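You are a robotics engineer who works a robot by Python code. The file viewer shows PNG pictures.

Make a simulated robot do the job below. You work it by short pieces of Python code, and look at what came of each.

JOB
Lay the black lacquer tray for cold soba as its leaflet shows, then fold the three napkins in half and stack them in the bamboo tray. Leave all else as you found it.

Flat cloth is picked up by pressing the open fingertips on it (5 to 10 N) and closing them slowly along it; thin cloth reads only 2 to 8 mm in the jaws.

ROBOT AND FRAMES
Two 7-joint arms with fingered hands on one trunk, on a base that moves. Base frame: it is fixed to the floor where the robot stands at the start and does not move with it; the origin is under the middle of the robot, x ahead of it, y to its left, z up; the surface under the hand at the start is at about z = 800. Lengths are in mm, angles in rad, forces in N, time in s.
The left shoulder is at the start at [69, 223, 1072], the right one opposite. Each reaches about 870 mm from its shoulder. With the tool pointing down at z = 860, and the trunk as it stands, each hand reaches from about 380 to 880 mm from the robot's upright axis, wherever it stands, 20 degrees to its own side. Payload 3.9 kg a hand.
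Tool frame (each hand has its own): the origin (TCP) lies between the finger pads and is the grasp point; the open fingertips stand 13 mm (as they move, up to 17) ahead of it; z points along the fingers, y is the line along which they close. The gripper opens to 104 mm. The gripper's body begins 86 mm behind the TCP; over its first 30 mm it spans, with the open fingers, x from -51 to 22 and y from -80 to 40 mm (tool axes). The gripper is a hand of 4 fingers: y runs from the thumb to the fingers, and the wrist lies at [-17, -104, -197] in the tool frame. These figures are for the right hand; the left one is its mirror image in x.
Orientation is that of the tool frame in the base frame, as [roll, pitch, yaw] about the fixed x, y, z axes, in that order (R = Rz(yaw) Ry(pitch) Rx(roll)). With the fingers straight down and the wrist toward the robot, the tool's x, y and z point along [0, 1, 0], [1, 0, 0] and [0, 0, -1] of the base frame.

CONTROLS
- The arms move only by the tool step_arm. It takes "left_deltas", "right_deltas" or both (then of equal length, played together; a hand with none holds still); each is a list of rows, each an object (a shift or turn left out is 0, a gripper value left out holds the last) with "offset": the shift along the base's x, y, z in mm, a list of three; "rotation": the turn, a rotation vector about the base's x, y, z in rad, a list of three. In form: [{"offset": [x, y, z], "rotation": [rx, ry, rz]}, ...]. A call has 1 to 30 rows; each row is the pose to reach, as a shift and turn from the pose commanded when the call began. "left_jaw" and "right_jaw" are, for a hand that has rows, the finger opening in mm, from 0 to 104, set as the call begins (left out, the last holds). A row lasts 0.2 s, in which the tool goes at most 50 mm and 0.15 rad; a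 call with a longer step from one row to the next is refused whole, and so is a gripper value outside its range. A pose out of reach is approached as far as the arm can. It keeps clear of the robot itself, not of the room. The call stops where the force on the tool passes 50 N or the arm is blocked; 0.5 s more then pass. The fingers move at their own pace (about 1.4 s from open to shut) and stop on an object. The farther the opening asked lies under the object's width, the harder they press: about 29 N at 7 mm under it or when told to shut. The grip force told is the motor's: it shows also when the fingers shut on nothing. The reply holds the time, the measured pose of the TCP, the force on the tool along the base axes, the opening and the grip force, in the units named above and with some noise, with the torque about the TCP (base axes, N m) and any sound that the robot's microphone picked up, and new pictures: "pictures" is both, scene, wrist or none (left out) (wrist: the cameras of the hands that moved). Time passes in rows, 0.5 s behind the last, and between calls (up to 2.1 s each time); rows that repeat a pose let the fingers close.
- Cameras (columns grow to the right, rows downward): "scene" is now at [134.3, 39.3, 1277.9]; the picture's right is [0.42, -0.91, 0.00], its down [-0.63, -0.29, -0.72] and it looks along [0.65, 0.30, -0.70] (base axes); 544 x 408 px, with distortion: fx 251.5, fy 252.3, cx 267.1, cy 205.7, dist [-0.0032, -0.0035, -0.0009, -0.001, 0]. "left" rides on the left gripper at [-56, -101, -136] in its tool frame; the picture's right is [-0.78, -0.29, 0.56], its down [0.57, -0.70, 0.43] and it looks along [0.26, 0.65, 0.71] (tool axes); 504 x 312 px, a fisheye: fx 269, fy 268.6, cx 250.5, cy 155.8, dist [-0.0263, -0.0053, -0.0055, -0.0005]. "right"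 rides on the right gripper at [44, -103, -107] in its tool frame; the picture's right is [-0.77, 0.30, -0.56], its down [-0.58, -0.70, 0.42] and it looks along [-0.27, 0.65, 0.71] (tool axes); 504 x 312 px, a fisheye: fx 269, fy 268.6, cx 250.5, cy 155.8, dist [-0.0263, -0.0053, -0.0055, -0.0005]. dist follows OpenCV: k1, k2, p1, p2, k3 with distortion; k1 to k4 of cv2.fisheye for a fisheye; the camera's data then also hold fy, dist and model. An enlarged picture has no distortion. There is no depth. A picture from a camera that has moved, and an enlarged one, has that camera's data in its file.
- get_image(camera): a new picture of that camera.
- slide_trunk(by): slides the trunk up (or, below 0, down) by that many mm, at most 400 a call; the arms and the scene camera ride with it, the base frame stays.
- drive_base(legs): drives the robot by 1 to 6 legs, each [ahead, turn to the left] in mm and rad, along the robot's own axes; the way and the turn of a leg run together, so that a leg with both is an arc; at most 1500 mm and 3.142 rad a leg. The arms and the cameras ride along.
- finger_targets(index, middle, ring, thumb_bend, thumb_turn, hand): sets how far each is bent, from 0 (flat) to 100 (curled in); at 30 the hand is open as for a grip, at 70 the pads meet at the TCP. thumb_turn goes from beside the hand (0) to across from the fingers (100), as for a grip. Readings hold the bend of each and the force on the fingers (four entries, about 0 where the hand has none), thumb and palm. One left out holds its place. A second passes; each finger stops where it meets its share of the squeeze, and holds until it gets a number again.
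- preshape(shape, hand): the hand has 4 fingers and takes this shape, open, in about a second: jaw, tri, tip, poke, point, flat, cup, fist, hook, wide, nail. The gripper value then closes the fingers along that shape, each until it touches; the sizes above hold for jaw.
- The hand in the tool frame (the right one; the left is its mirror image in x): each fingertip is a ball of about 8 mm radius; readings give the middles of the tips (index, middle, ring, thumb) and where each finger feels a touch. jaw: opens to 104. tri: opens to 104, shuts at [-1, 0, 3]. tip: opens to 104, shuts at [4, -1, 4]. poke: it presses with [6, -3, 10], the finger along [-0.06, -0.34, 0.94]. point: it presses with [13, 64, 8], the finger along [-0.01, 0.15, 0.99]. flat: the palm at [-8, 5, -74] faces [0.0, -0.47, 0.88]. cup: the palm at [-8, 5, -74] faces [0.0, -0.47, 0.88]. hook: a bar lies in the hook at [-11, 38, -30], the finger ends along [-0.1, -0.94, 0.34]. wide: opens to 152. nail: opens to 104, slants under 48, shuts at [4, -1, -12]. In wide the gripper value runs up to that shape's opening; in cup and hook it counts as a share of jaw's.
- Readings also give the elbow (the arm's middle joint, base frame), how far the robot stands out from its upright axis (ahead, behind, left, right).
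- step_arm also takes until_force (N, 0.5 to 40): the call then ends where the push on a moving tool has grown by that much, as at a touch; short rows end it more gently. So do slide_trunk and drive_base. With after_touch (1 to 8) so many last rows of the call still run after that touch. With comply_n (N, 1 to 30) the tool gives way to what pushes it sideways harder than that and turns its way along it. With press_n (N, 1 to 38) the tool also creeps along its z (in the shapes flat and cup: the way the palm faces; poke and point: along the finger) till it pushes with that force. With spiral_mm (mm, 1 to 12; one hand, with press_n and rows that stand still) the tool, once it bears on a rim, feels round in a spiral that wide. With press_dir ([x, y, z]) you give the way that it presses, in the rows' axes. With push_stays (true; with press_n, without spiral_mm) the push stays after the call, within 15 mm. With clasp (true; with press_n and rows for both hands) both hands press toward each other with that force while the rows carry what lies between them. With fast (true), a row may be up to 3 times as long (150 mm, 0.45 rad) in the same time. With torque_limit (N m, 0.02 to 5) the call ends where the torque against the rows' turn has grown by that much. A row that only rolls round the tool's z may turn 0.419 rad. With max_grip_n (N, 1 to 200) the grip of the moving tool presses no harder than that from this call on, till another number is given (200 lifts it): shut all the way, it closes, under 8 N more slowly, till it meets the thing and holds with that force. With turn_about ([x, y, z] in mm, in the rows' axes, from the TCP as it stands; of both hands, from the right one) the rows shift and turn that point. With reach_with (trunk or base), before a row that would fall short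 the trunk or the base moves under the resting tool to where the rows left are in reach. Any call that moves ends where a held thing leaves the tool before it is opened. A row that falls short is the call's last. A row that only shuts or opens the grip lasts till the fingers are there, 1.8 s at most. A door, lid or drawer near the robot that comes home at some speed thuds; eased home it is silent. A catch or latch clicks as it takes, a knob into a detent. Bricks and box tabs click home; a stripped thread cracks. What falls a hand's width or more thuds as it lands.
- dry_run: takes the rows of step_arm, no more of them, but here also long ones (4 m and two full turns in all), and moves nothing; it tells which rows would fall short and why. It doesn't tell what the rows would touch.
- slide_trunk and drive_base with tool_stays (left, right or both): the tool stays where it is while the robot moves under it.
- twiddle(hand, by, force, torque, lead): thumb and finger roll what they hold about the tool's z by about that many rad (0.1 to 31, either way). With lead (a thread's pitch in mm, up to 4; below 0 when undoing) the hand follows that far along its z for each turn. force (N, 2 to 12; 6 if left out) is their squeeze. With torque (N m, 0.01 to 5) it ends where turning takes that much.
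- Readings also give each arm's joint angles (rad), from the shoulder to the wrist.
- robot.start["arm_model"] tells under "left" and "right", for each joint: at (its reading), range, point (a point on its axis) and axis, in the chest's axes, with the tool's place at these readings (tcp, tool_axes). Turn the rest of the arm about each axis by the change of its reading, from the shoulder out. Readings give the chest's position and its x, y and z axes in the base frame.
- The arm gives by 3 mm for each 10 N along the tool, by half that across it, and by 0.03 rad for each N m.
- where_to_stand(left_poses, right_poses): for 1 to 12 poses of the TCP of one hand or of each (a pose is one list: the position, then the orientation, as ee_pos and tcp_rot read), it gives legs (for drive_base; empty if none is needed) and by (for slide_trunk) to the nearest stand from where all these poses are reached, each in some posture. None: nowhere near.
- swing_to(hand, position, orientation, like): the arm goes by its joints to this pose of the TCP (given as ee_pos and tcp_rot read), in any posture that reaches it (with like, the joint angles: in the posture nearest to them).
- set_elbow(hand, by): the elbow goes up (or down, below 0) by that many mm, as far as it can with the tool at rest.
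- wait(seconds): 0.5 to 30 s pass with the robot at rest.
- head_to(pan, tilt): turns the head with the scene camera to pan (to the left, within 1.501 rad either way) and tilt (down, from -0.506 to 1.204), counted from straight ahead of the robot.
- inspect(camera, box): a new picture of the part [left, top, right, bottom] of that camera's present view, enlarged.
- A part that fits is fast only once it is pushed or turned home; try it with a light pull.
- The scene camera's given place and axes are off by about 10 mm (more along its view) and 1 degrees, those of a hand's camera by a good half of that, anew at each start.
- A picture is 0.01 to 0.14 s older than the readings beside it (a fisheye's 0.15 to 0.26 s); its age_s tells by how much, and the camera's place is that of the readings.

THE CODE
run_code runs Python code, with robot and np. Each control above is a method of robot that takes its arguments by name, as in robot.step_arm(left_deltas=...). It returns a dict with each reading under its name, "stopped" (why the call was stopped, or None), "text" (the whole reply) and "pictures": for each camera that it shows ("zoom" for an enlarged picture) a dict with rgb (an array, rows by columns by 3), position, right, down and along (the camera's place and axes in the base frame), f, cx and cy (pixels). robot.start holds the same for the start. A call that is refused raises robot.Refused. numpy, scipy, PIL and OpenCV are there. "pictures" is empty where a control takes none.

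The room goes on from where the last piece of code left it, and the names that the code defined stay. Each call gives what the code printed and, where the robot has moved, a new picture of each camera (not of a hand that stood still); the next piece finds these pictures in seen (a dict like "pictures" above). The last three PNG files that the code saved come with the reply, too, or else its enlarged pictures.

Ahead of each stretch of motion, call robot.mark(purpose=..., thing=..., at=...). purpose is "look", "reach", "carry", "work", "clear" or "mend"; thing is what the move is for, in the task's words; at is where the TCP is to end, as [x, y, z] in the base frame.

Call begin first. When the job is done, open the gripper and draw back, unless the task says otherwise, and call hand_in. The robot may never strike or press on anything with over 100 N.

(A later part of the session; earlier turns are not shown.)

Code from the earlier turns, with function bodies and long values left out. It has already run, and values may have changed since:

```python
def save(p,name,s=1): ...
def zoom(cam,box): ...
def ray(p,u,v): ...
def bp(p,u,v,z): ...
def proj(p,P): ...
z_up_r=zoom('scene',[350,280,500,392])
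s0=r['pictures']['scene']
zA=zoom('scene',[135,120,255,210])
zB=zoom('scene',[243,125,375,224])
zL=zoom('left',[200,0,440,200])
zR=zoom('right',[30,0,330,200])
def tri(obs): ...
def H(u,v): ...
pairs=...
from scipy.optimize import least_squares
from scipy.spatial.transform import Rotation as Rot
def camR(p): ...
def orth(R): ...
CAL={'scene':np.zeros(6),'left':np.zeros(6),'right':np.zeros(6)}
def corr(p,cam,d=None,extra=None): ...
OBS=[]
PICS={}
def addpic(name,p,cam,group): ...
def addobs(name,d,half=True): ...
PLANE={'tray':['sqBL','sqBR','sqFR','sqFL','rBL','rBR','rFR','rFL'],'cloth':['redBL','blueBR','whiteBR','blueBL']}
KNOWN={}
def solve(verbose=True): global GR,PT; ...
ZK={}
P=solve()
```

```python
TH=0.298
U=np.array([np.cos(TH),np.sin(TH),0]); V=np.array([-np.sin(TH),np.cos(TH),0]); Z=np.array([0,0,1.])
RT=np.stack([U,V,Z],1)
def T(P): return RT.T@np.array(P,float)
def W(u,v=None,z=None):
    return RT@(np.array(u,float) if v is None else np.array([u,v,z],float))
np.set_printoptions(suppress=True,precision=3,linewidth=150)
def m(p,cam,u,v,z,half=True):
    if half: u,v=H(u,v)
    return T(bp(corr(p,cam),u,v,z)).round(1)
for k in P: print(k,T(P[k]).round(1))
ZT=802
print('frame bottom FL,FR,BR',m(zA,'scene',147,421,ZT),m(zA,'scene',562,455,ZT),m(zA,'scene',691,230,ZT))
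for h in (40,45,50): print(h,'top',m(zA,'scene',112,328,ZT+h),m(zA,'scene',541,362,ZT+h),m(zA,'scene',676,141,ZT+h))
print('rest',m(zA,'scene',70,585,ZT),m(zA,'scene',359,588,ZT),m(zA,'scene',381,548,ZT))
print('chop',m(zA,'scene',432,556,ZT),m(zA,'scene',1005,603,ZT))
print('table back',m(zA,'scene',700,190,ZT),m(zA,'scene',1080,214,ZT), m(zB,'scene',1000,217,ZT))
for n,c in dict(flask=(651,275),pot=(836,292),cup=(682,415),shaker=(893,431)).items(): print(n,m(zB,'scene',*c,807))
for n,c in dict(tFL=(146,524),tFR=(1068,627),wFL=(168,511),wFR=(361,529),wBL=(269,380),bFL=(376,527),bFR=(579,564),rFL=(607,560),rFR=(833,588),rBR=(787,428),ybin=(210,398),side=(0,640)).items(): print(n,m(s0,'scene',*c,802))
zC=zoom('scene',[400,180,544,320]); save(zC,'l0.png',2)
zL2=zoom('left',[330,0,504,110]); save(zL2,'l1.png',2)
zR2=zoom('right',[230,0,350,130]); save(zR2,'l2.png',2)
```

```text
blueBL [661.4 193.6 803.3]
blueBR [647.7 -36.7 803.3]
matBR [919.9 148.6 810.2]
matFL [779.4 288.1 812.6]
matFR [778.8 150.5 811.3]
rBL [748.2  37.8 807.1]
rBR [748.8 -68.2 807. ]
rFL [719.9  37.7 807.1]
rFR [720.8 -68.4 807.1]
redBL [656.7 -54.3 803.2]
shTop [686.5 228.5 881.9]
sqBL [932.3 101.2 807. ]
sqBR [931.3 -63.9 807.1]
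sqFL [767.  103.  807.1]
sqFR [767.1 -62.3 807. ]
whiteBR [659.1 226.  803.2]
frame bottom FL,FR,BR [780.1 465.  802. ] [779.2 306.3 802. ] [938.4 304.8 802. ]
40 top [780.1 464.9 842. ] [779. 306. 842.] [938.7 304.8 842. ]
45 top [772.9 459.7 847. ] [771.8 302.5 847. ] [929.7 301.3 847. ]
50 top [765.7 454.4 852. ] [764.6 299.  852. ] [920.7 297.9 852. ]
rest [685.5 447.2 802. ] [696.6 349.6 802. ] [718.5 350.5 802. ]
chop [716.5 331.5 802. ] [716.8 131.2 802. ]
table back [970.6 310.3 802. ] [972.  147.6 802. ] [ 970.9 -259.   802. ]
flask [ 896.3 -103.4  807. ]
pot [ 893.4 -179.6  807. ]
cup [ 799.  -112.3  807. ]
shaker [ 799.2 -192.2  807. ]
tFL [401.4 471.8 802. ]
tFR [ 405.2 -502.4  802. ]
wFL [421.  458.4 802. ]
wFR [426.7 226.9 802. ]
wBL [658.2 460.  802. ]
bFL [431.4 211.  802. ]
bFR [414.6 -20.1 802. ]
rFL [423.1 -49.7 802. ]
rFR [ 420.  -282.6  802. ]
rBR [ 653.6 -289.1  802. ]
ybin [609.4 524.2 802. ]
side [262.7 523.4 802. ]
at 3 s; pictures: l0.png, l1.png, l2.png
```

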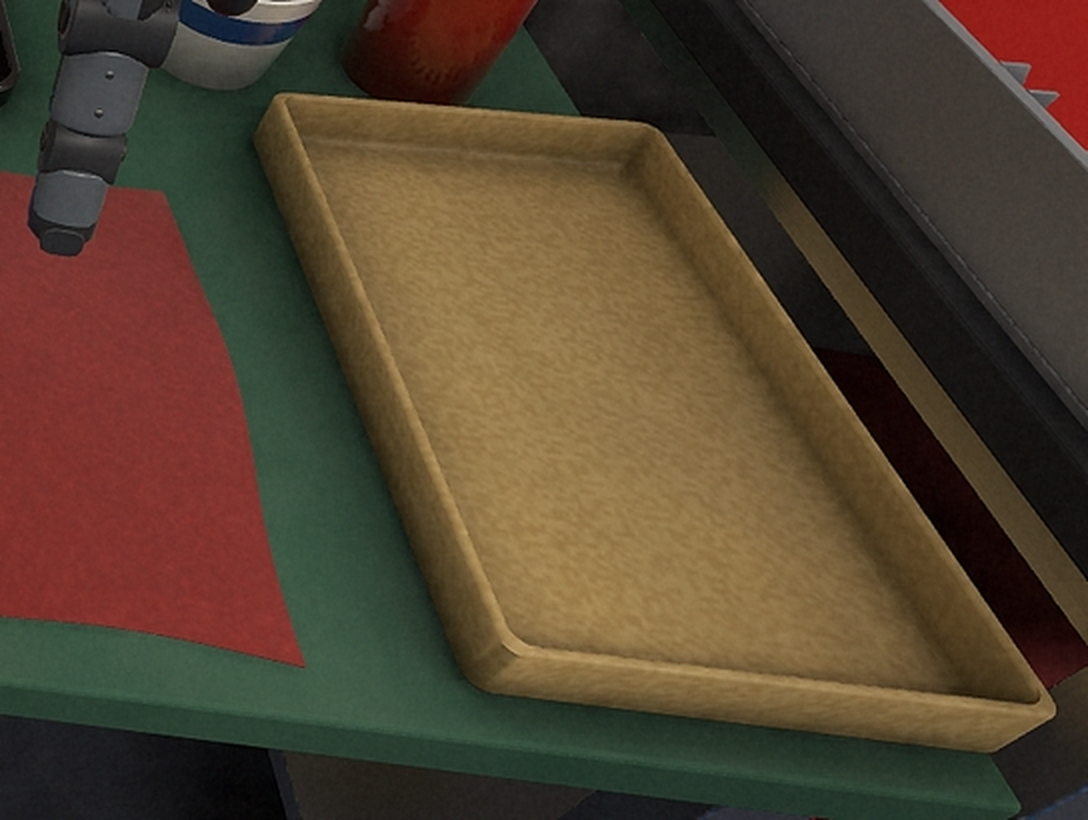

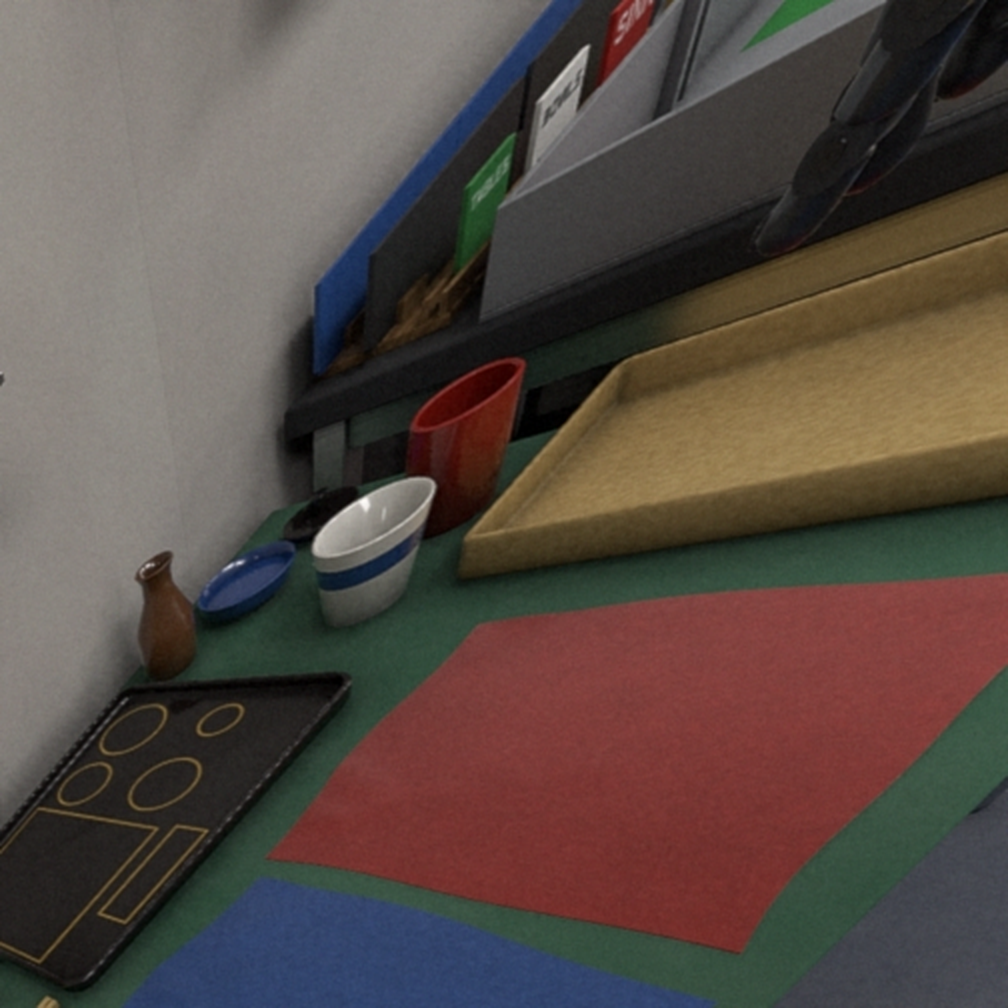

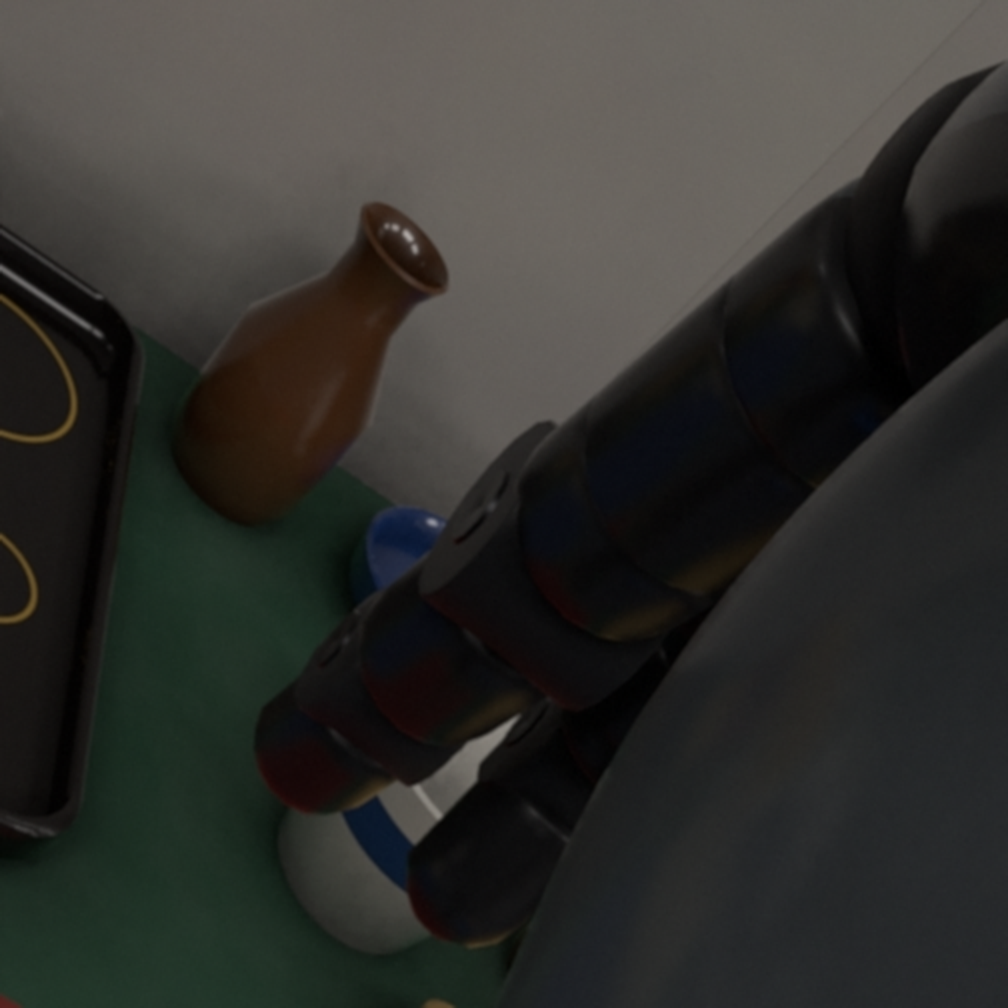

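```python
def TR(obs):
    X,e=tri([(corr(p,c),*H(u,v)) for p,c,u,v in obs]); return T(X).round(1),e
print('flask mouth',TR([(zL2,'left',155,567),(zR2,'right',403,248),(z_up_r,'scene',225,135)]))
print('dish',m(zL2,'left',247,580,816),'lid',m(zL2,'left',322,513,808),'cup',m(zL2,'left',374,517,862),'pot',m(zL2,'left',468,396,880))
for h in (822,827,832): print(h,'bamboo',m(zC,'scene',278,95,h),m(zC,'scene',655,125,h),m(zC,'scene',1055,708,h),m(zC,'scene',512,655,h))
print('bamboo bottom',m(zC,'scene',480,690,802),m(zC,'scene',995,751,802),m(zC,'scene',256,145,802))
print(TR([(zL2,'left',468,540),(zC,'scene',278,95)]),TR([(zL2,'left',622,362),(zC,'scene',655,125)]))
def Rdown(yaw=0,pitch=0,roll=0):
    # yaw: fingers' side turned left from table-ahead; pitch: tool z leaned toward tool +y; roll: about tool y
    R0=np.stack([[0,1,0],[1,0,0],[0,0,-1.]],1)
    return Rot.from_euler('z',TH+yaw).as_matrix()@R0@Rot.from_euler('x',-pitch).as_matrix()@Rot.from_euler('y',roll).as_matrix()
def pose(p,R): return list(map(float,p))+list(map(float,Rot.from_matrix(R).as_euler('xyz')))
L=[pose(W(783,385,830),Rdown()),pose(W(773,20,835),Rdown()),pose(W(849,219,825),Rdown(0.3)),pose(W(849,19,840),Rdown(0.3-np.pi/2)),pose(W(799,-192,870),Rdown(-0.5)),pose(W(700,398,810),Rdown()),pose(W(734,-15,820),Rdown())]
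Rr=[pose(W(915,-275,890),Rdown()),pose(W(910,-450,820),Rdown()),pose(W(896,-103,895),Rdown()),pose(W(770,-445,860),Rdown())]
print(robot.where_to_stand(left_poses=L,right_poses=Rr)['text'])
print(robot.start['arm_model'])
zW=zoom('left',[0,0,200,100]); save(zW,'l0.png',2)
zW2=zoom('scene',[180,30,360,100]); save(zW2,'l1.png',2)
zW3=zoom('left',[400,200,504,312]); save(zW3,'l2.png',1)
```

```text
flask mouth (array([ 915.6, -273.7,  901. ]), [1.5, 0.7, 2.1])
dish [ 903.2 -376.5  816. ] lid [ 890.4 -473.   808. ] cup [ 763.9 -340.9  862. ] pot [ 753.8 -426.9  880. ]
822 bamboo [ 710.1 -348.6  822. ] [ 710.8 -520.4  822. ] [ 422.1 -516.3  822. ] [ 419.  -344.1  822. ]
827 bamboo [ 704. -345.  827.] [ 704.6 -515.   827. ] [ 419.  -510.8  827. ] [ 415.9 -340.5  827. ]
832 bamboo [ 697.8 -341.3  832. ] [ 698.5 -509.5  832. ] [ 416.  -505.4  832. ] [ 412.9 -336.8  832. ]
bamboo bottom [ 415.9 -342.   802. ] [ 415.3 -507.6  802. ] [ 694.9 -341.8  802. ]
(array([ 696.7, -340.7,  832.1]), [0.6, 0.6]) (array([ 698.9, -509.8,  831.7]), [0.0, 0.0])
legs: [[300.0, 0.0]]
by: 0.0
{'left': {'at': [-0.05236, 1.19677, 0.73496, 2.28097, 1.36415, -1.75022, 0.42795], 'range': [[-1.15192, 2.96706], [-0.40143, 2.56563], [-2.56563, 2.56563], [0.03491, 2.51327], [-2.86234, 2.86234], [-2.00713, 2.00713], [-3.00197, 3.00197]], 'point': [[69.8, 153.4, 0.1], [68.8, 222.9, 0.1], [65.9, 303.6, -31.5], [82.2, 499.7, -87.8], [162.2, 480.7, -10.2], [322.8, 441.1, 163.5], [356.0, 441.0, 119.7]], 'axis': [[0.0, -0.9553, -0.2956], [0.9986, 0.0155, -0.0498], [0.0326, -0.9307, 0.3644], [0.6395, -0.2608, -0.7232], [-0.6036, 0.4122, -0.6824], [-0.3348, -0.9079, -0.2523], [-0.6042, 0.0014, 0.7968]], 'slides': [False, False, False, False, False, False, False], 'tcp': [427.7, 424.1, -32.8], 'tool_axes': [[0.0045,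 1.0, 0.0016], [1.0, -0.0045, 0.003], [0.003, 0.0016, -1.0]]}, 'right': {'at': [1.5214, 0.92485, -0.95417, 1.87605, -1.95459, 1.65876, -1.934], 'range': [[-1.15192, 2.96706], [-0.40143, 2.56563], [-2.56563, 2.56563], [0.03491, 2.51327], [-2.86234, 2.86234], [-2.00713, 2.00713], [-3.00197, 3.00197]], 'point': [[69.8, -153.7, 0.1], [90.4, -217.4, 18.7], [160.6, -266.9, 30.4], [339.7, -358.7, 67.6], [393.2, -266.3, 104.7], [402.5, -28.6, 134.6], [435.5, -29.0, 90.6]], 'axis': [[0.0, -0.9554, 0.2954], [-0.0492, -0.295, -0.9542], [0.8101, -0.5707, 0.1347], [-0.2977, -0.2025, 0.9329], [0.2384, 0.9305, 0.278], [-0.7457, 0.3588, -0.5614], [0.5988, -0.0085, -0.8008]], 'slides': [False, False, False, False, False, False, False], 'tcp': [506.4, -13.5, -62.4], 'tool_axes': [[0.008, 1.0, -0.0046], [1.0, -0.0081, -0.0037], [-0.0037, -0.0045, -1.0]]}}
at 3 s; pictures: scene, l0.png, l1.png, l2.png
```

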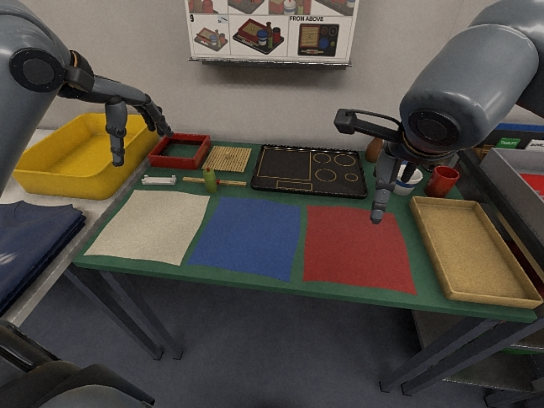

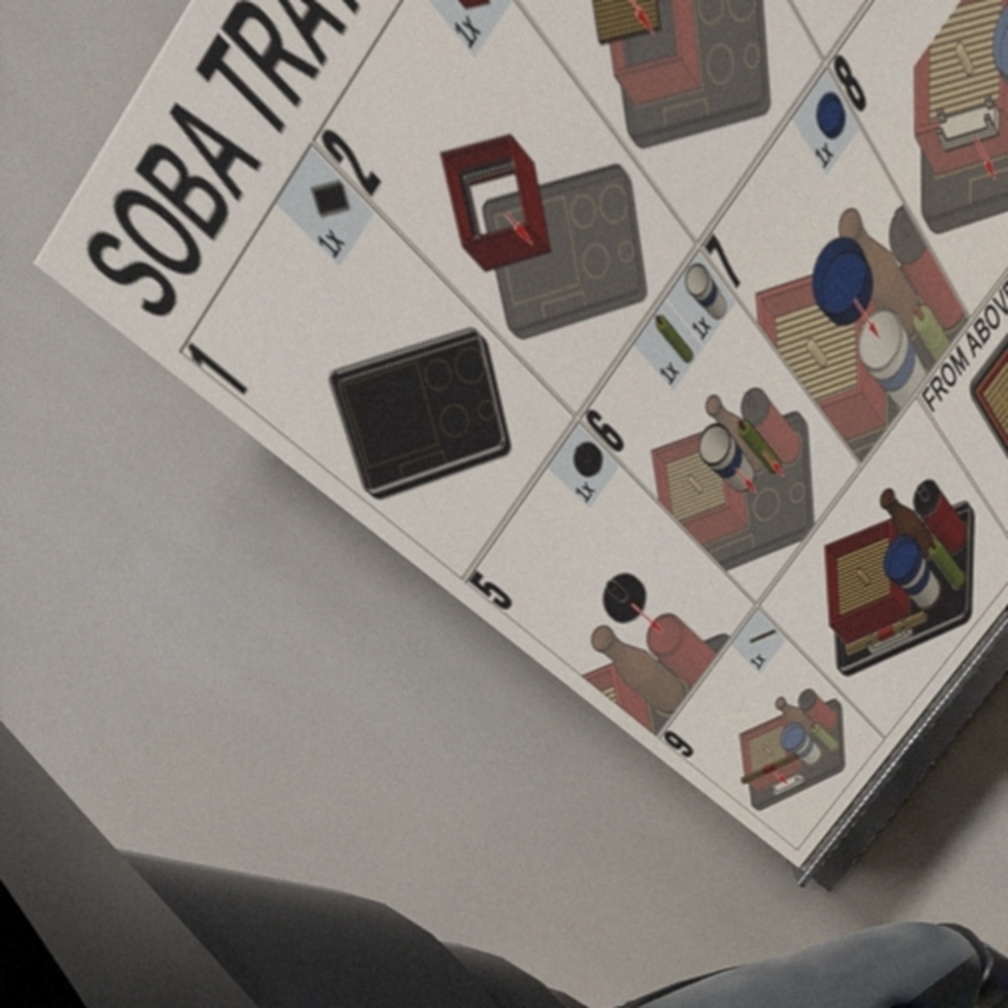

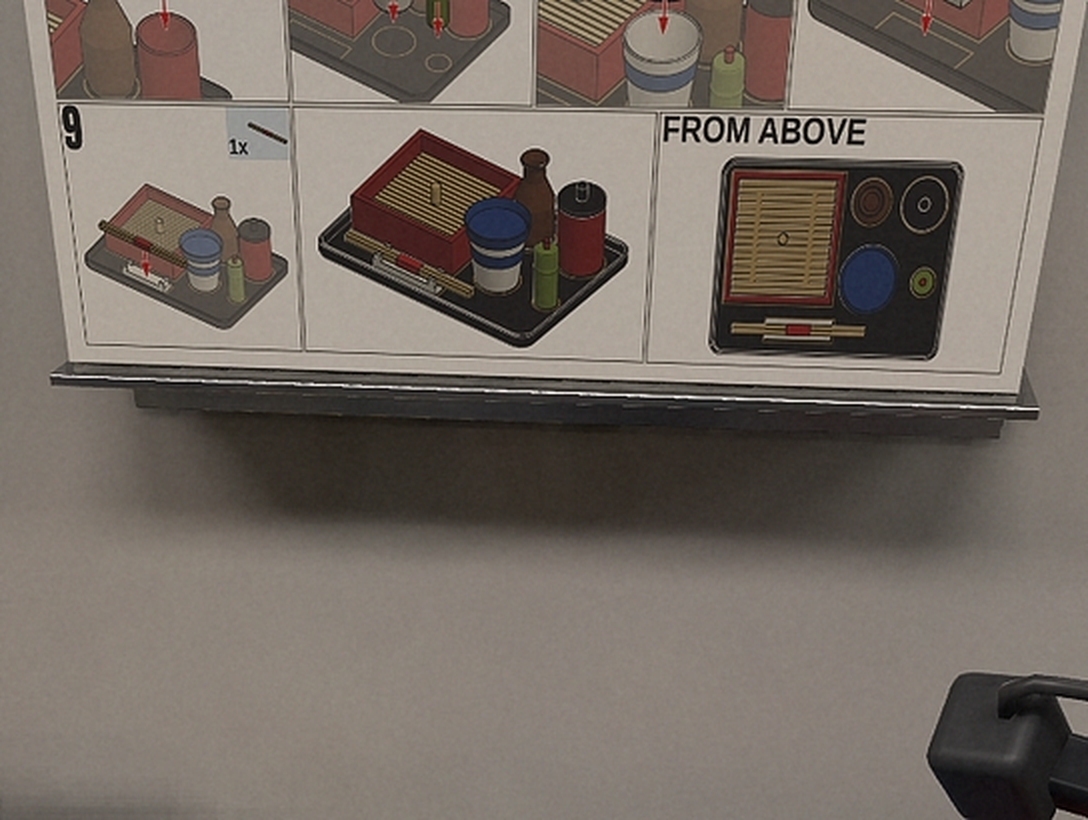

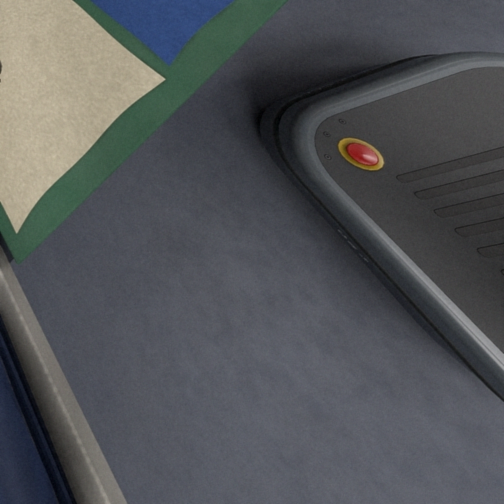

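```python
print('leaflet BL',TR([(zW,'left',800,866),(zW2,'scene',69,362)]),'ledge',TR([(zW,'left',797,884),(zW2,'scene',51,378)]),'grid',TR([(zW,'left',760,607),(zW2,'scene',291,104)]))
AM=robot.start['arm_model']
def fk(hand,q,pts=False):
    a=AM[hand]; R=np.eye(3); t=np.zeros(3); J=[]; 
    for i in range(7):
        p=np.array(a['point'][i]); ax=np.array(a['axis'][i]); ax=ax/np.linalg.norm(ax)
        J.append((R@p+t,R@ax))
        Ri=Rot.from_rotvec(ax*(q[i]-a['at'][i])).as_matrix()
        t=t+R@(p-Ri@p); R=R@Ri
    pos=R@np.array(a['tcp'])+t; Rt=R@orth(np.array(a['tool_axes']).T)
    return (pos,Rt,J) if pts else (pos,Rt)
print(fk('left',AM['left']['at'])[1].round(2))
def ik(hand,pos,R,chest,head,q0):
    Rc=Rot.from_euler('z',head).as_matrix(); p=Rc.T@(pos-chest); Rr=Rc.T@R
    lo,hi=np.array(AM[hand]['range']).T
    def f(q):
        a,b=fk(hand,q); return np.concatenate([(a-p),200*Rot.from_matrix(b@Rr.T).as_rotvec(),0.5*(q-q0)])
    s=least_squares(f,np.clip(q0,lo+0.06,hi-0.06),bounds=(lo+0.05,hi-0.05))
    e=f(s.x); J=fk(hand,s.x,True)[2]
    return s.x,np.linalg.norm(e[:3]),np.linalg.norm(e[3:6])/200,T(Rc@J[3][0]+chest),T(Rc@J[5][0]+chest)
for ub in (130,170,200):
    print('ub',ub); ch=W(ub,-25,1072)
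    for hand,LL in (('left',L),('right',Rr)):
        q=np.array(AM[hand]['at'])
        for ps in LL:
            q,e1,e2,el,wr=ik(hand,np.array(ps[:3]),Rot.from_euler('xyz',ps[3:]).as_matrix(),ch,TH,q)
            print(hand,T(ps[:3]).round(),e1.round(1),e2.round(3),q.round(2),el.round())
```

```text
leaflet BL (array([ 874.6,  293.9, 1108.8]), [0.2, 0.2]) ledge (array([ 878.5,  305.6, 1102.1]), [1.2, 1.2]) grid (array([ 895.5,  186.6, 1200.6]), [0.7, 0.7])
[[ 0.  1.  0.]
 [ 1. -0.  0.]
 [ 0.  0. -1.]]
ub 130
left [783. 385. 830.] 0.0 0.0 [ 0.46  0.85 -0.13  1.6   0.77 -1.29  0.25] [345. 401. 918.]
left [773.  20. 835.] 0.0 0.0 [ 0.74  0.32 -0.63  1.66  0.25 -1.57  0.83] [428. 243. 886.]
left [849. 219. 825.] 0.0 0.0 [ 0.75  0.52 -0.43  1.42  0.32 -1.43  0.79] [428. 302. 911.]
left [849.  19. 840.] 0.0 0.0 [ 1.15  0.23 -0.31  0.86  1.06 -1.43 -0.82] [493. 194. 987.]
left [ 799. -192.  870.] 0.0 0.0 [ 1.13 -0.15 -0.53  1.01  0.32 -1.32  0.41] [459.  85. 961.]
left [700. 398. 810.] 0.0 0.0 [ 0.3   0.37  0.32  1.85  0.4  -1.58 -0.11] [317. 304. 826.]
left [734. -15. 820.] 0.0 0.0 [ 0.53 -0.13 -0.43  1.66 -0.22 -1.61  0.55] [365. 134. 837.]
right [ 915. -275.  890.] 0.0 0.0 [ 1.35  0.84 -1.12  0.73 -1.76  0.97 -2.95] [ 479. -376. 1083.]
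right [ 910. -450.  820.] 19.9 0.194 [ 1.28  1.07 -1.44  0.79 -1.57  0.65 -2.95] [ 439. -435. 1080.]
right [ 896. -103.  895.] 0.0 0.0 [ 1.61  0.63 -1.5   0.81 -1.68  0.96 -2.55] [ 503. -301. 1124.]
right [ 770. -445.  860.] 3.7 0.046 [ 1.03  1.53 -1.14  1.39 -1.56  0.78 -2.95] [ 329. -512. 1109.]
ub 170
left [783. 385. 830.] 0.0 0.0 [ 0.31  0.91 -0.07  1.77  0.79 -1.31  0.3 ] [346. 419. 913.]
left [773.  20. 835.] 0.0 0.0 [ 0.67  0.36 -0.66  1.83  0.23 -1.64  0.88] [450. 258. 872.]
left [849. 219. 825.] 0.0 0.0 [ 0.63  0.56 -0.41  1.62  0.31 -1.5   0.83] [441. 320. 893.]
left [849.  19. 840.] 0.0 0.0 [ 0.97  0.3  -0.35  1.21  1.06 -1.49 -0.67] [511. 227. 943.]
left [ 799. -192.  870.] 0.0 0.0 [ 1.02 -0.12 -0.61  1.25  0.3  -1.42  0.49] [489. 103. 932.]
left [700. 398. 810.] 0.0 0.0 [ 0.18  0.36  0.35  1.99  0.44 -1.62 -0.1 ] [324. 306. 815.]
left [734. -15. 820.] 0.0 0.0 [ 0.43 -0.11 -0.51  1.8  -0.25 -1.67  0.57] [380. 141. 821.]
right [ 915. -275.  890.] 0.0 0.0 [ 1.22  0.97 -0.95  1.04 -1.92  1.06 -2.82] [ 492. -417. 1067.]
right [ 910. -450.  820.] 12.9 0.142 [ 1.23  1.2  -1.4   0.96 -1.57  0.67 -2.95] [ 453. -461. 1086.]
right [ 896. -103.  895.] 0.0 0.0 [ 1.59  0.77 -1.47  1.09 -1.79  1.   -2.38] [ 532. -339. 1132.]
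right [ 770. -445.  860.] 1.9 0.024 [ 0.81  1.63 -0.93  1.53 -1.56  0.78 -2.95] [ 333. -524. 1111.]
ub 200
left [783. 385. 830.] 0.0 0.0 [ 0.19  0.95 -0.02  1.89  0.82 -1.31  0.33] [347. 430. 913.]
left [773.  20. 835.] 0.0 0.0 [ 0.61  0.38 -0.68  1.94  0.21 -1.7   0.92] [467. 267. 863.]
left [849. 219. 825.] 0.0 0.0 [ 0.55  0.59 -0.4   1.76  0.3  -1.55  0.85] [451. 332. 882.]
left [849.  19. 840.] 0.0 0.0 [ 0.87  0.34 -0.36  1.4   1.06 -1.52 -0.58] [524. 245. 921.]
left [ 799. -192.  870.] 0.0 0.0 [ 0.95 -0.09 -0.66  1.39  0.28 -1.49  0.54] [511. 112. 916.]
left [700. 398. 810.] 0.0 0.0 [ 0.11  0.34  0.38  2.1   0.46 -1.65 -0.11] [330. 303. 808.]
left [734. -15. 820.] 0.0 0.0 [ 0.35 -0.1  -0.57  1.9  -0.29 -1.71  0.58] [391. 145. 811.]
right [ 915. -275.  890.] 0.0 0.0 [ 1.18  1.07 -0.96  1.22 -1.91  1.07 -2.73] [ 503. -441. 1071.]
right [ 910. -450.  820.] 9.3 0.108 [ 1.19  1.29 -1.36  1.08 -1.57  0.68 -2.95] [ 461. -479. 1091.]
right [ 896. -103.  895.] 0.0 0.0 [ 1.57  0.85 -1.42  1.26 -1.87  1.05 -2.29] [ 552. -362. 1132.]
right [ 770. -445.  860.] 1.1 0.013 [ 0.52  1.69 -0.65  1.63 -1.55  0.78 -2.95] [ 335. -530. 1112.]
at 3 s; pictures: none, as the robot has not moved
```

```python
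robot.mark(purpose='reach',thing='stand at the table for the soba tray',at=[451,573,1139])
r=robot.slide_trunk(by=100)
r=robot.drive_base(legs=[[172,0.296]])
print(r['text'])
r=robot.head_to(pan=0.0,tilt=0.85)
S=r
```

```text
time: 6.7
left_ee_pos: [453.1, 556.3, 1139.5]
left_tcp_rot: [3.138, -0.002, 1.866]
left_wrist_force: [-0.1, 0.3, 0.4]
left_torque: [-0.05, 0.01, -0.04]
left_finger_gap: 103.7
left_grasp_force: 0.0
left_shape: jaw
left_bend: [30.0, 30.0, 30.0, 30.0, 98.0]
left_finger forces: [0.0, 0.1, 0.0, 0.0, 0.0, 0.0]
left_fingertips: [[-11.9, 59.1, 3.2], [11.0, 60.6, 3.7], [35.4, 59.9, -0.6], [0.0, -59.4, 0.9]]
left_joint angles: [-0.052, 1.199, 0.737, 2.279, 1.367, -1.751, 0.428]
left_elbow: [101.0, 527.0, 1084.1]
right_ee_pos: [657.1, 161.2, 1109.7]
right_tcp_rot: [-3.138, 0.005, 1.862]
right_wrist_force: [-0.2, -0.2, 0.2]
right_torque: [0.02, 0.0, 0.0]
right_finger_gap: 103.7
right_grasp_force: 0.2
right_shape: jaw
right_bend: [30.0, 30.0, 30.0, 30.0, 98.0]
right_finger forces: [0.1, 0.0, 0.0, 0.0, 0.0, 0.1]
right_fingertips: [[11.9, 59.4, 2.7], [-10.7, 60.5, 3.3], [-35.2, 60.1, 0.1], [0.3, -59.6, 0.9]]
right_joint angles: [1.522, 0.925, -0.955, 1.874, -1.953, 1.658, -1.936]
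right_elbow: [600.1, -217.0, 1240.0]
trunk travel left (down, up): [-624.0, 316.0]
robot x, y, heading: [170.2, 25.5, 0.297]
stands out: [580.0, 240.0, 570.0, 420.0]
chest position: [168.9, 24.9, 1171.6]
chest axes: [[0.9557, 0.2942, 0.0008], [-0.2942, 0.9557, 0.0002], [-0.0007, -0.0004, 1.0]]
head pan, tilt: [0.436, 0.771]
at 8 s; pictures: scene, right, left
```

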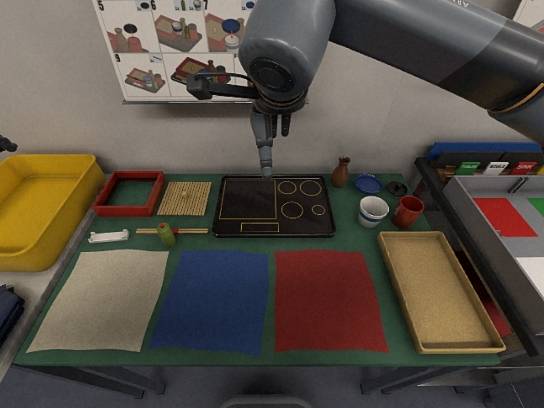

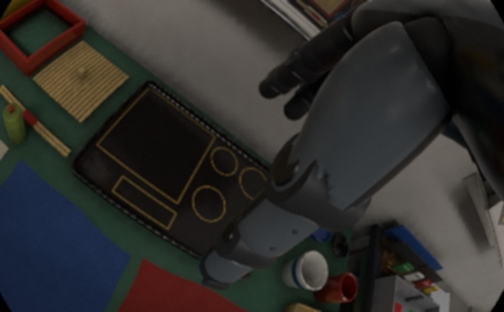

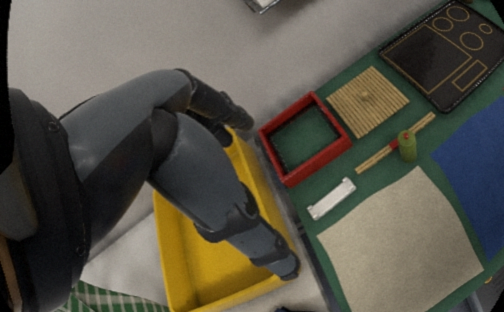

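```python
s1=seen['scene']
z1A=zoom('scene',[80,160,220,265]); save(z1A,'l0.png',2)
z1B=zoom('scene',[205,160,345,265]); save(z1B,'l1.png',2)
z1C=zoom('scene',[325,148,435,236]); save(z1C,'l2.png',2)
```

```text
at 8 s; pictures: l0.png, l1.png, l2.png
```

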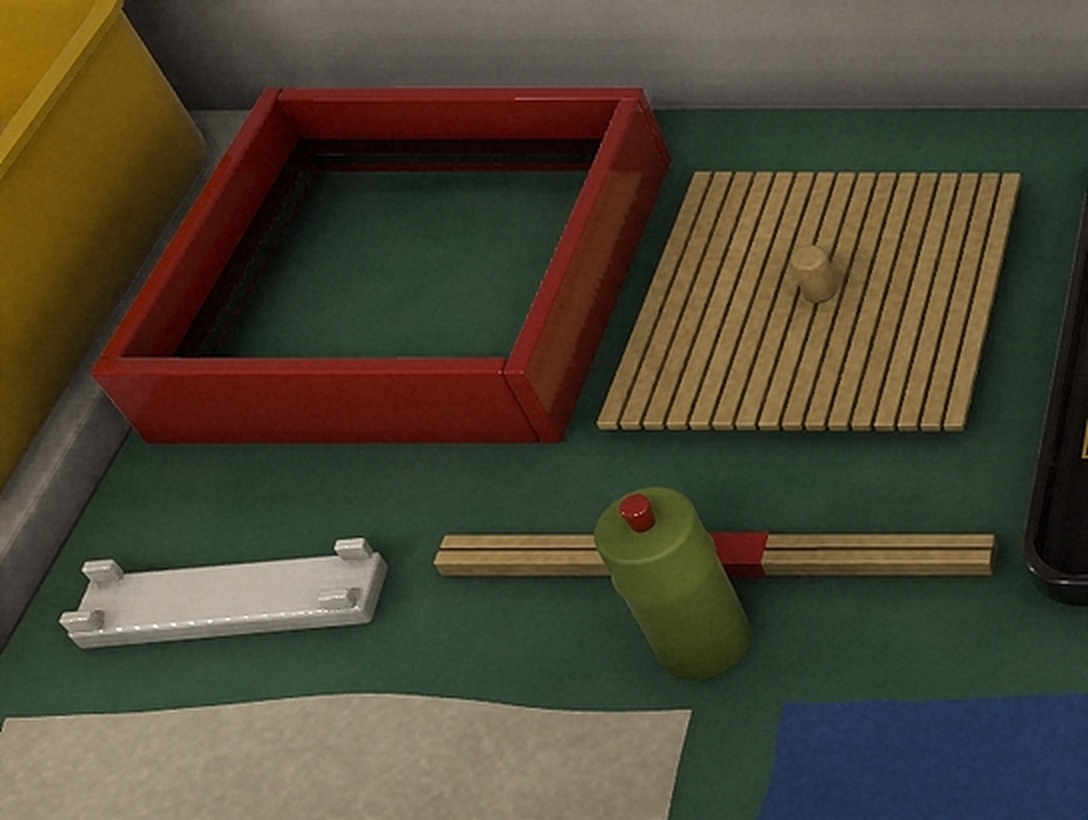

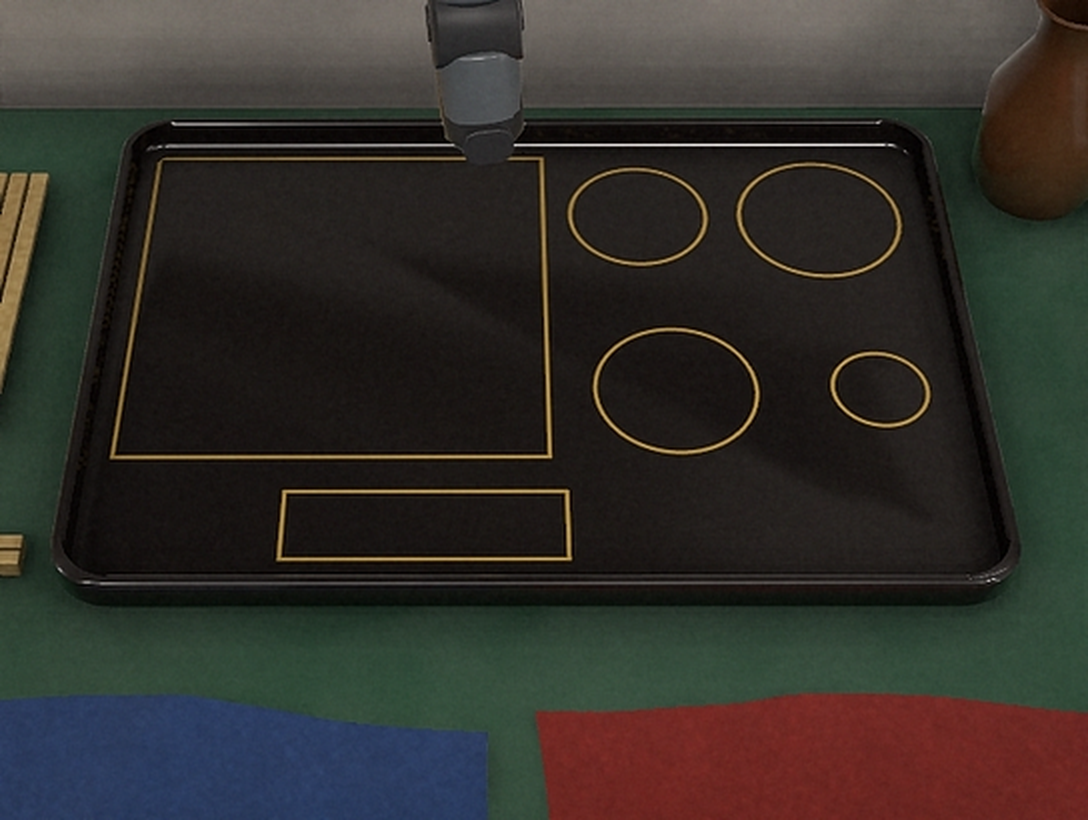

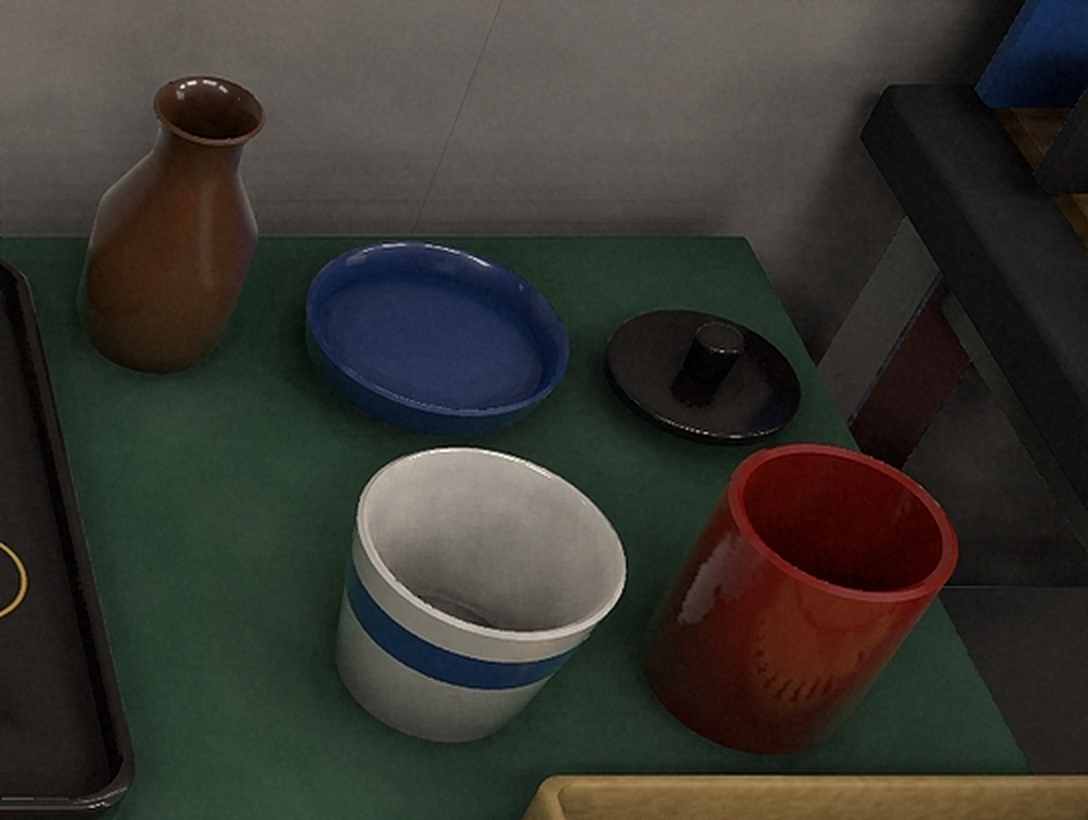

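```python
z1L=zoom('left',[260,10,490,230]); save(z1L,'l0.png',2)
z1R=zoom('right',[20,30,270,270]); save(z1R,'l1.png',2)
z1R2=zoom('right',[270,210,375,312]); save(z1R2,'l2.png',2)
```

```text
at 8 s; pictures: l0.png, l1.png, l2.png
```

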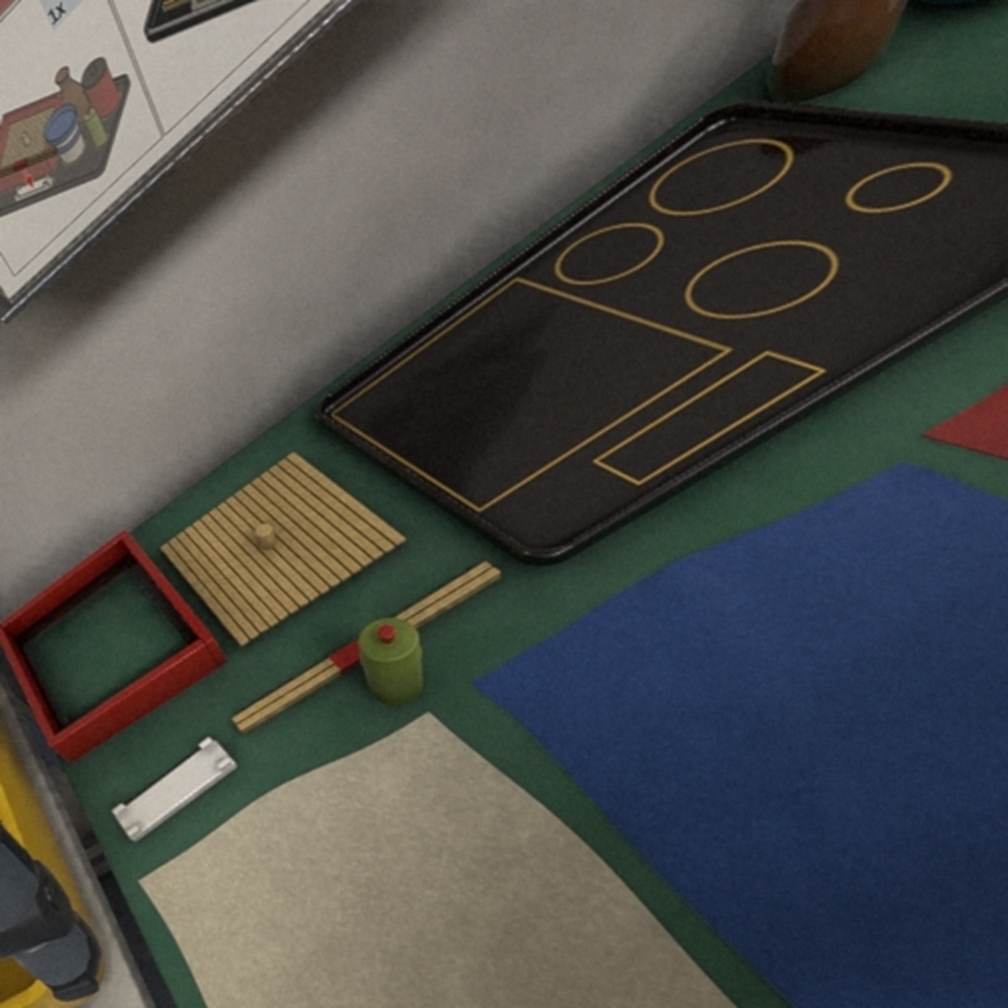

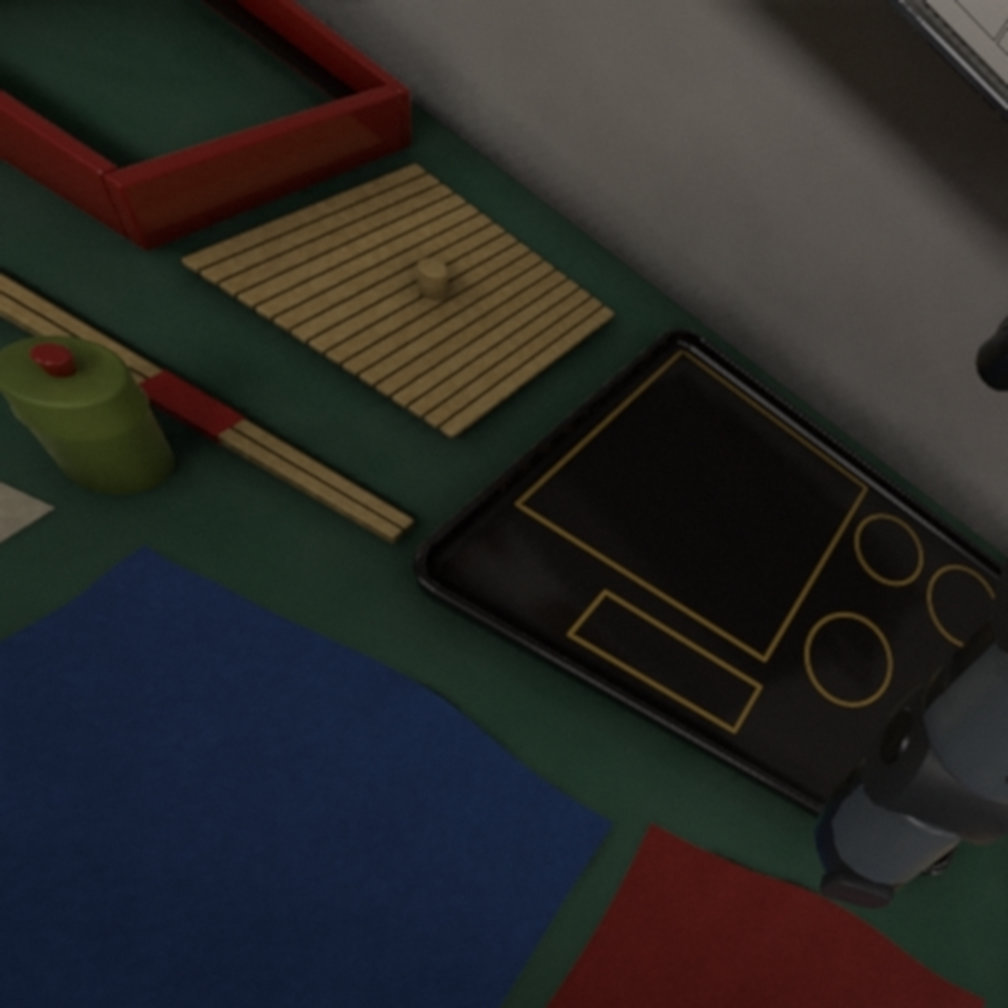

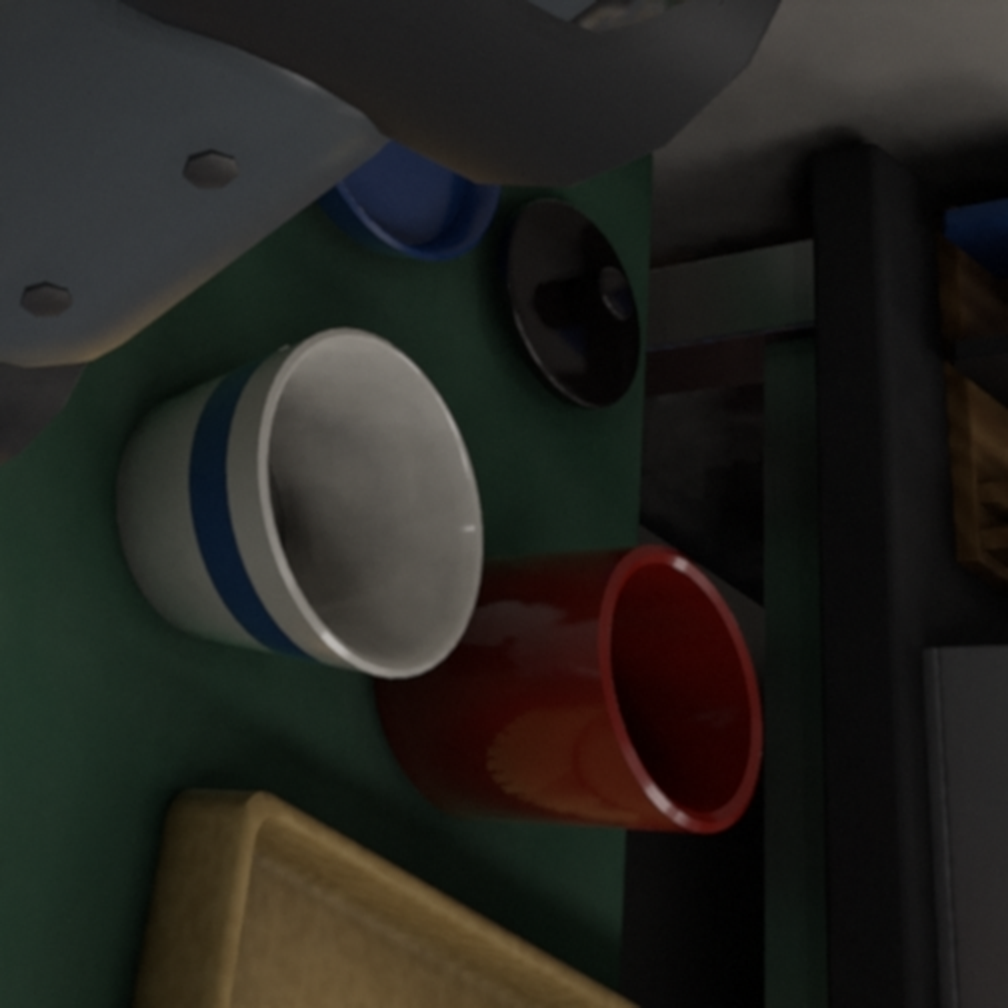

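```python
addpic('z1A',z1A,'scene','s1');addpic('z1B',z1B,'scene','s1');addpic('z1C',z1C,'scene','s1');addpic('z1L',z1L,'left','l1');addpic('z1R',z1R,'right','r1');addpic('z1R2',z1R2,'right','r1')
addpic('zC',zC,'scene','s0');addpic('zL2',zL2,'left','l0');addpic('zR2',zR2,'right','r0');addpic('zup',z_up_r,'scene','sup')
addobs('z1B',dict(sqBL=(161,159),sqBR=(542,158),sqFR=(550,457),sqFL=(112,457),rBL=(284,491),rBR=(569,491),rFR=(571,559),rFL=(278,560),redBL=(536,712),blueBR=(487,733)))
addobs('z1A',dict(matBR=(1020,173),matFR=(965,426),matFL=(598,425),matBL=(694,172),whiteBR=(691,710),blueBL=(784,703),shTop=(635,506),whiteBL=(6,718),frFR=(524,374),frBR=(642,89),frFL=(94,374),knob=(810,257)))
addobs('z1L',dict(sqBL=(331,415),sqBR=(519,280),sqFR=(731,349),sqFL=(481,510),rBL=(595,461),rBR=(768,353),rFR=(823,371),rFL=(638,483),redBL=(922,435),blueBR=(905,462),matBR=(295,452),matFR=(405,539),matFL=(244,644),matBL=(161,548),whiteBR=(429,712),blueBL=(473,683),shTop=(386,632),whiteBL=(138,880),frBR=(125,533),knob=(263,530)))
addobs('z1R',dict(sqBL=(683,353),sqBR=(866,488),sqFR=(765,659),sqFL=(518,505),rBL=(606,592),rBR=(760,687),rFR=(737,730),rFL=(569,635),redBL=(653,825),blueBR=(612,824),matBR=(613,312),matFR=(452,435),matFL=(183,260),matBL=(415,164),whiteBR=(55,508),blueBL=(146,547),shTop=(50,354),frFR=(121,182),frBR=(410,91),knob=(431,267)))
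addobs('zA',dict(matBL=(716,237),frFR=(541,362),frBR=(676,141),frFL=(112,328),knob=(835,297)))
addobs('z1C',dict(flask=(210,110),lidknob=(719,338),bamBL=(553,782)))
addobs('zL2',dict(flask=(155,567),bamBL=(468,540))); addobs('zR2',dict(flask=(403,248))); addobs('zup',dict(flask=(225,135))); addobs('z1R2',dict(lidknob=(616,293))); addobs('zC',dict(bamBL=(279,96)))
PLANE['cloth'].append('whiteBL'); PLANE['mat']=['matBR','matBL','matFR','matFL']; PLANE['frame']=['frFR','frBR','frFL']
P=solve()
for k in P: print(k,T(P[k]).round(1))
```

```text
scene [ 7.  -5.2 -9.1] [0.008 0.003 0.008]
left [ 1.1  0.4 -2. ] [-0.007  0.001 -0.001]
right [-5.6 -2.6  4.6] [0.004 0.001 0.001]
  l0 [ 0.4  0.6 -0.4] [-0.001  0.001 -0.   ]
  l1 [-0.4 -0.9  0.3] [0.001 0.001 0.001]
  r0 [ 0.1  0.  -0.5] [ 0.001 -0.     0.   ]
  r1 [-0.   0.8  0. ] [-0.001 -0.001  0.   ]
  s0 [-0.1  0.   0.2] [-0. -0.  0.]
  s1 [-0.  -0.1 -0.2] [ 0.  0. -0.]
  sup [ 0.1 -0.1  0.1] [-0. -0. -0.]
planes {'tray': np.float64(807.2), 'cloth': np.float64(802.4), 'mat': np.float64(811.8), 'frame': np.float64(841.3)} rms 0.87 bad []
bamBL [ 697.7 -337.7  830.4]
blueBL [663.  195.8 802.5]
blueBR [649.1 -34.1 802.5]
flask [ 916.1 -269.3  900.8]
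frBR [938.7 308.  841.3]
frFL [781.7 467.4 841.3]
frFR [781.2 309.6 841.4]
knob [848.8 221.2 831.8]
lidknob [ 881.2 -450.9  831.2]
matBL [920.  289.6 811.8]
matBR [917.6 150.8 811.8]
matFL [780.1 290.2 811.9]
matFR [778.5 152.8 811.7]
rBL [749.3  40.1 807.1]
rBR [748.8 -65.  807.1]
rFL [719.3  40.2 807.3]
rFR [719.7 -65.2 807.2]
redBL [657.5 -51.7 802.4]
shTop [688.1 230.3 880.8]
sqBL [931.3 104.  807.2]
sqBR [929.9 -60.3 807.3]
sqFL [766.6 105.3 807.3]
sqFR [766.  -59.  807.2]
whiteBL [660.  461.6 802.4]
whiteBR [660.7 227.8 802.4]
at 8 s; pictures: none, as the robot has not moved
```

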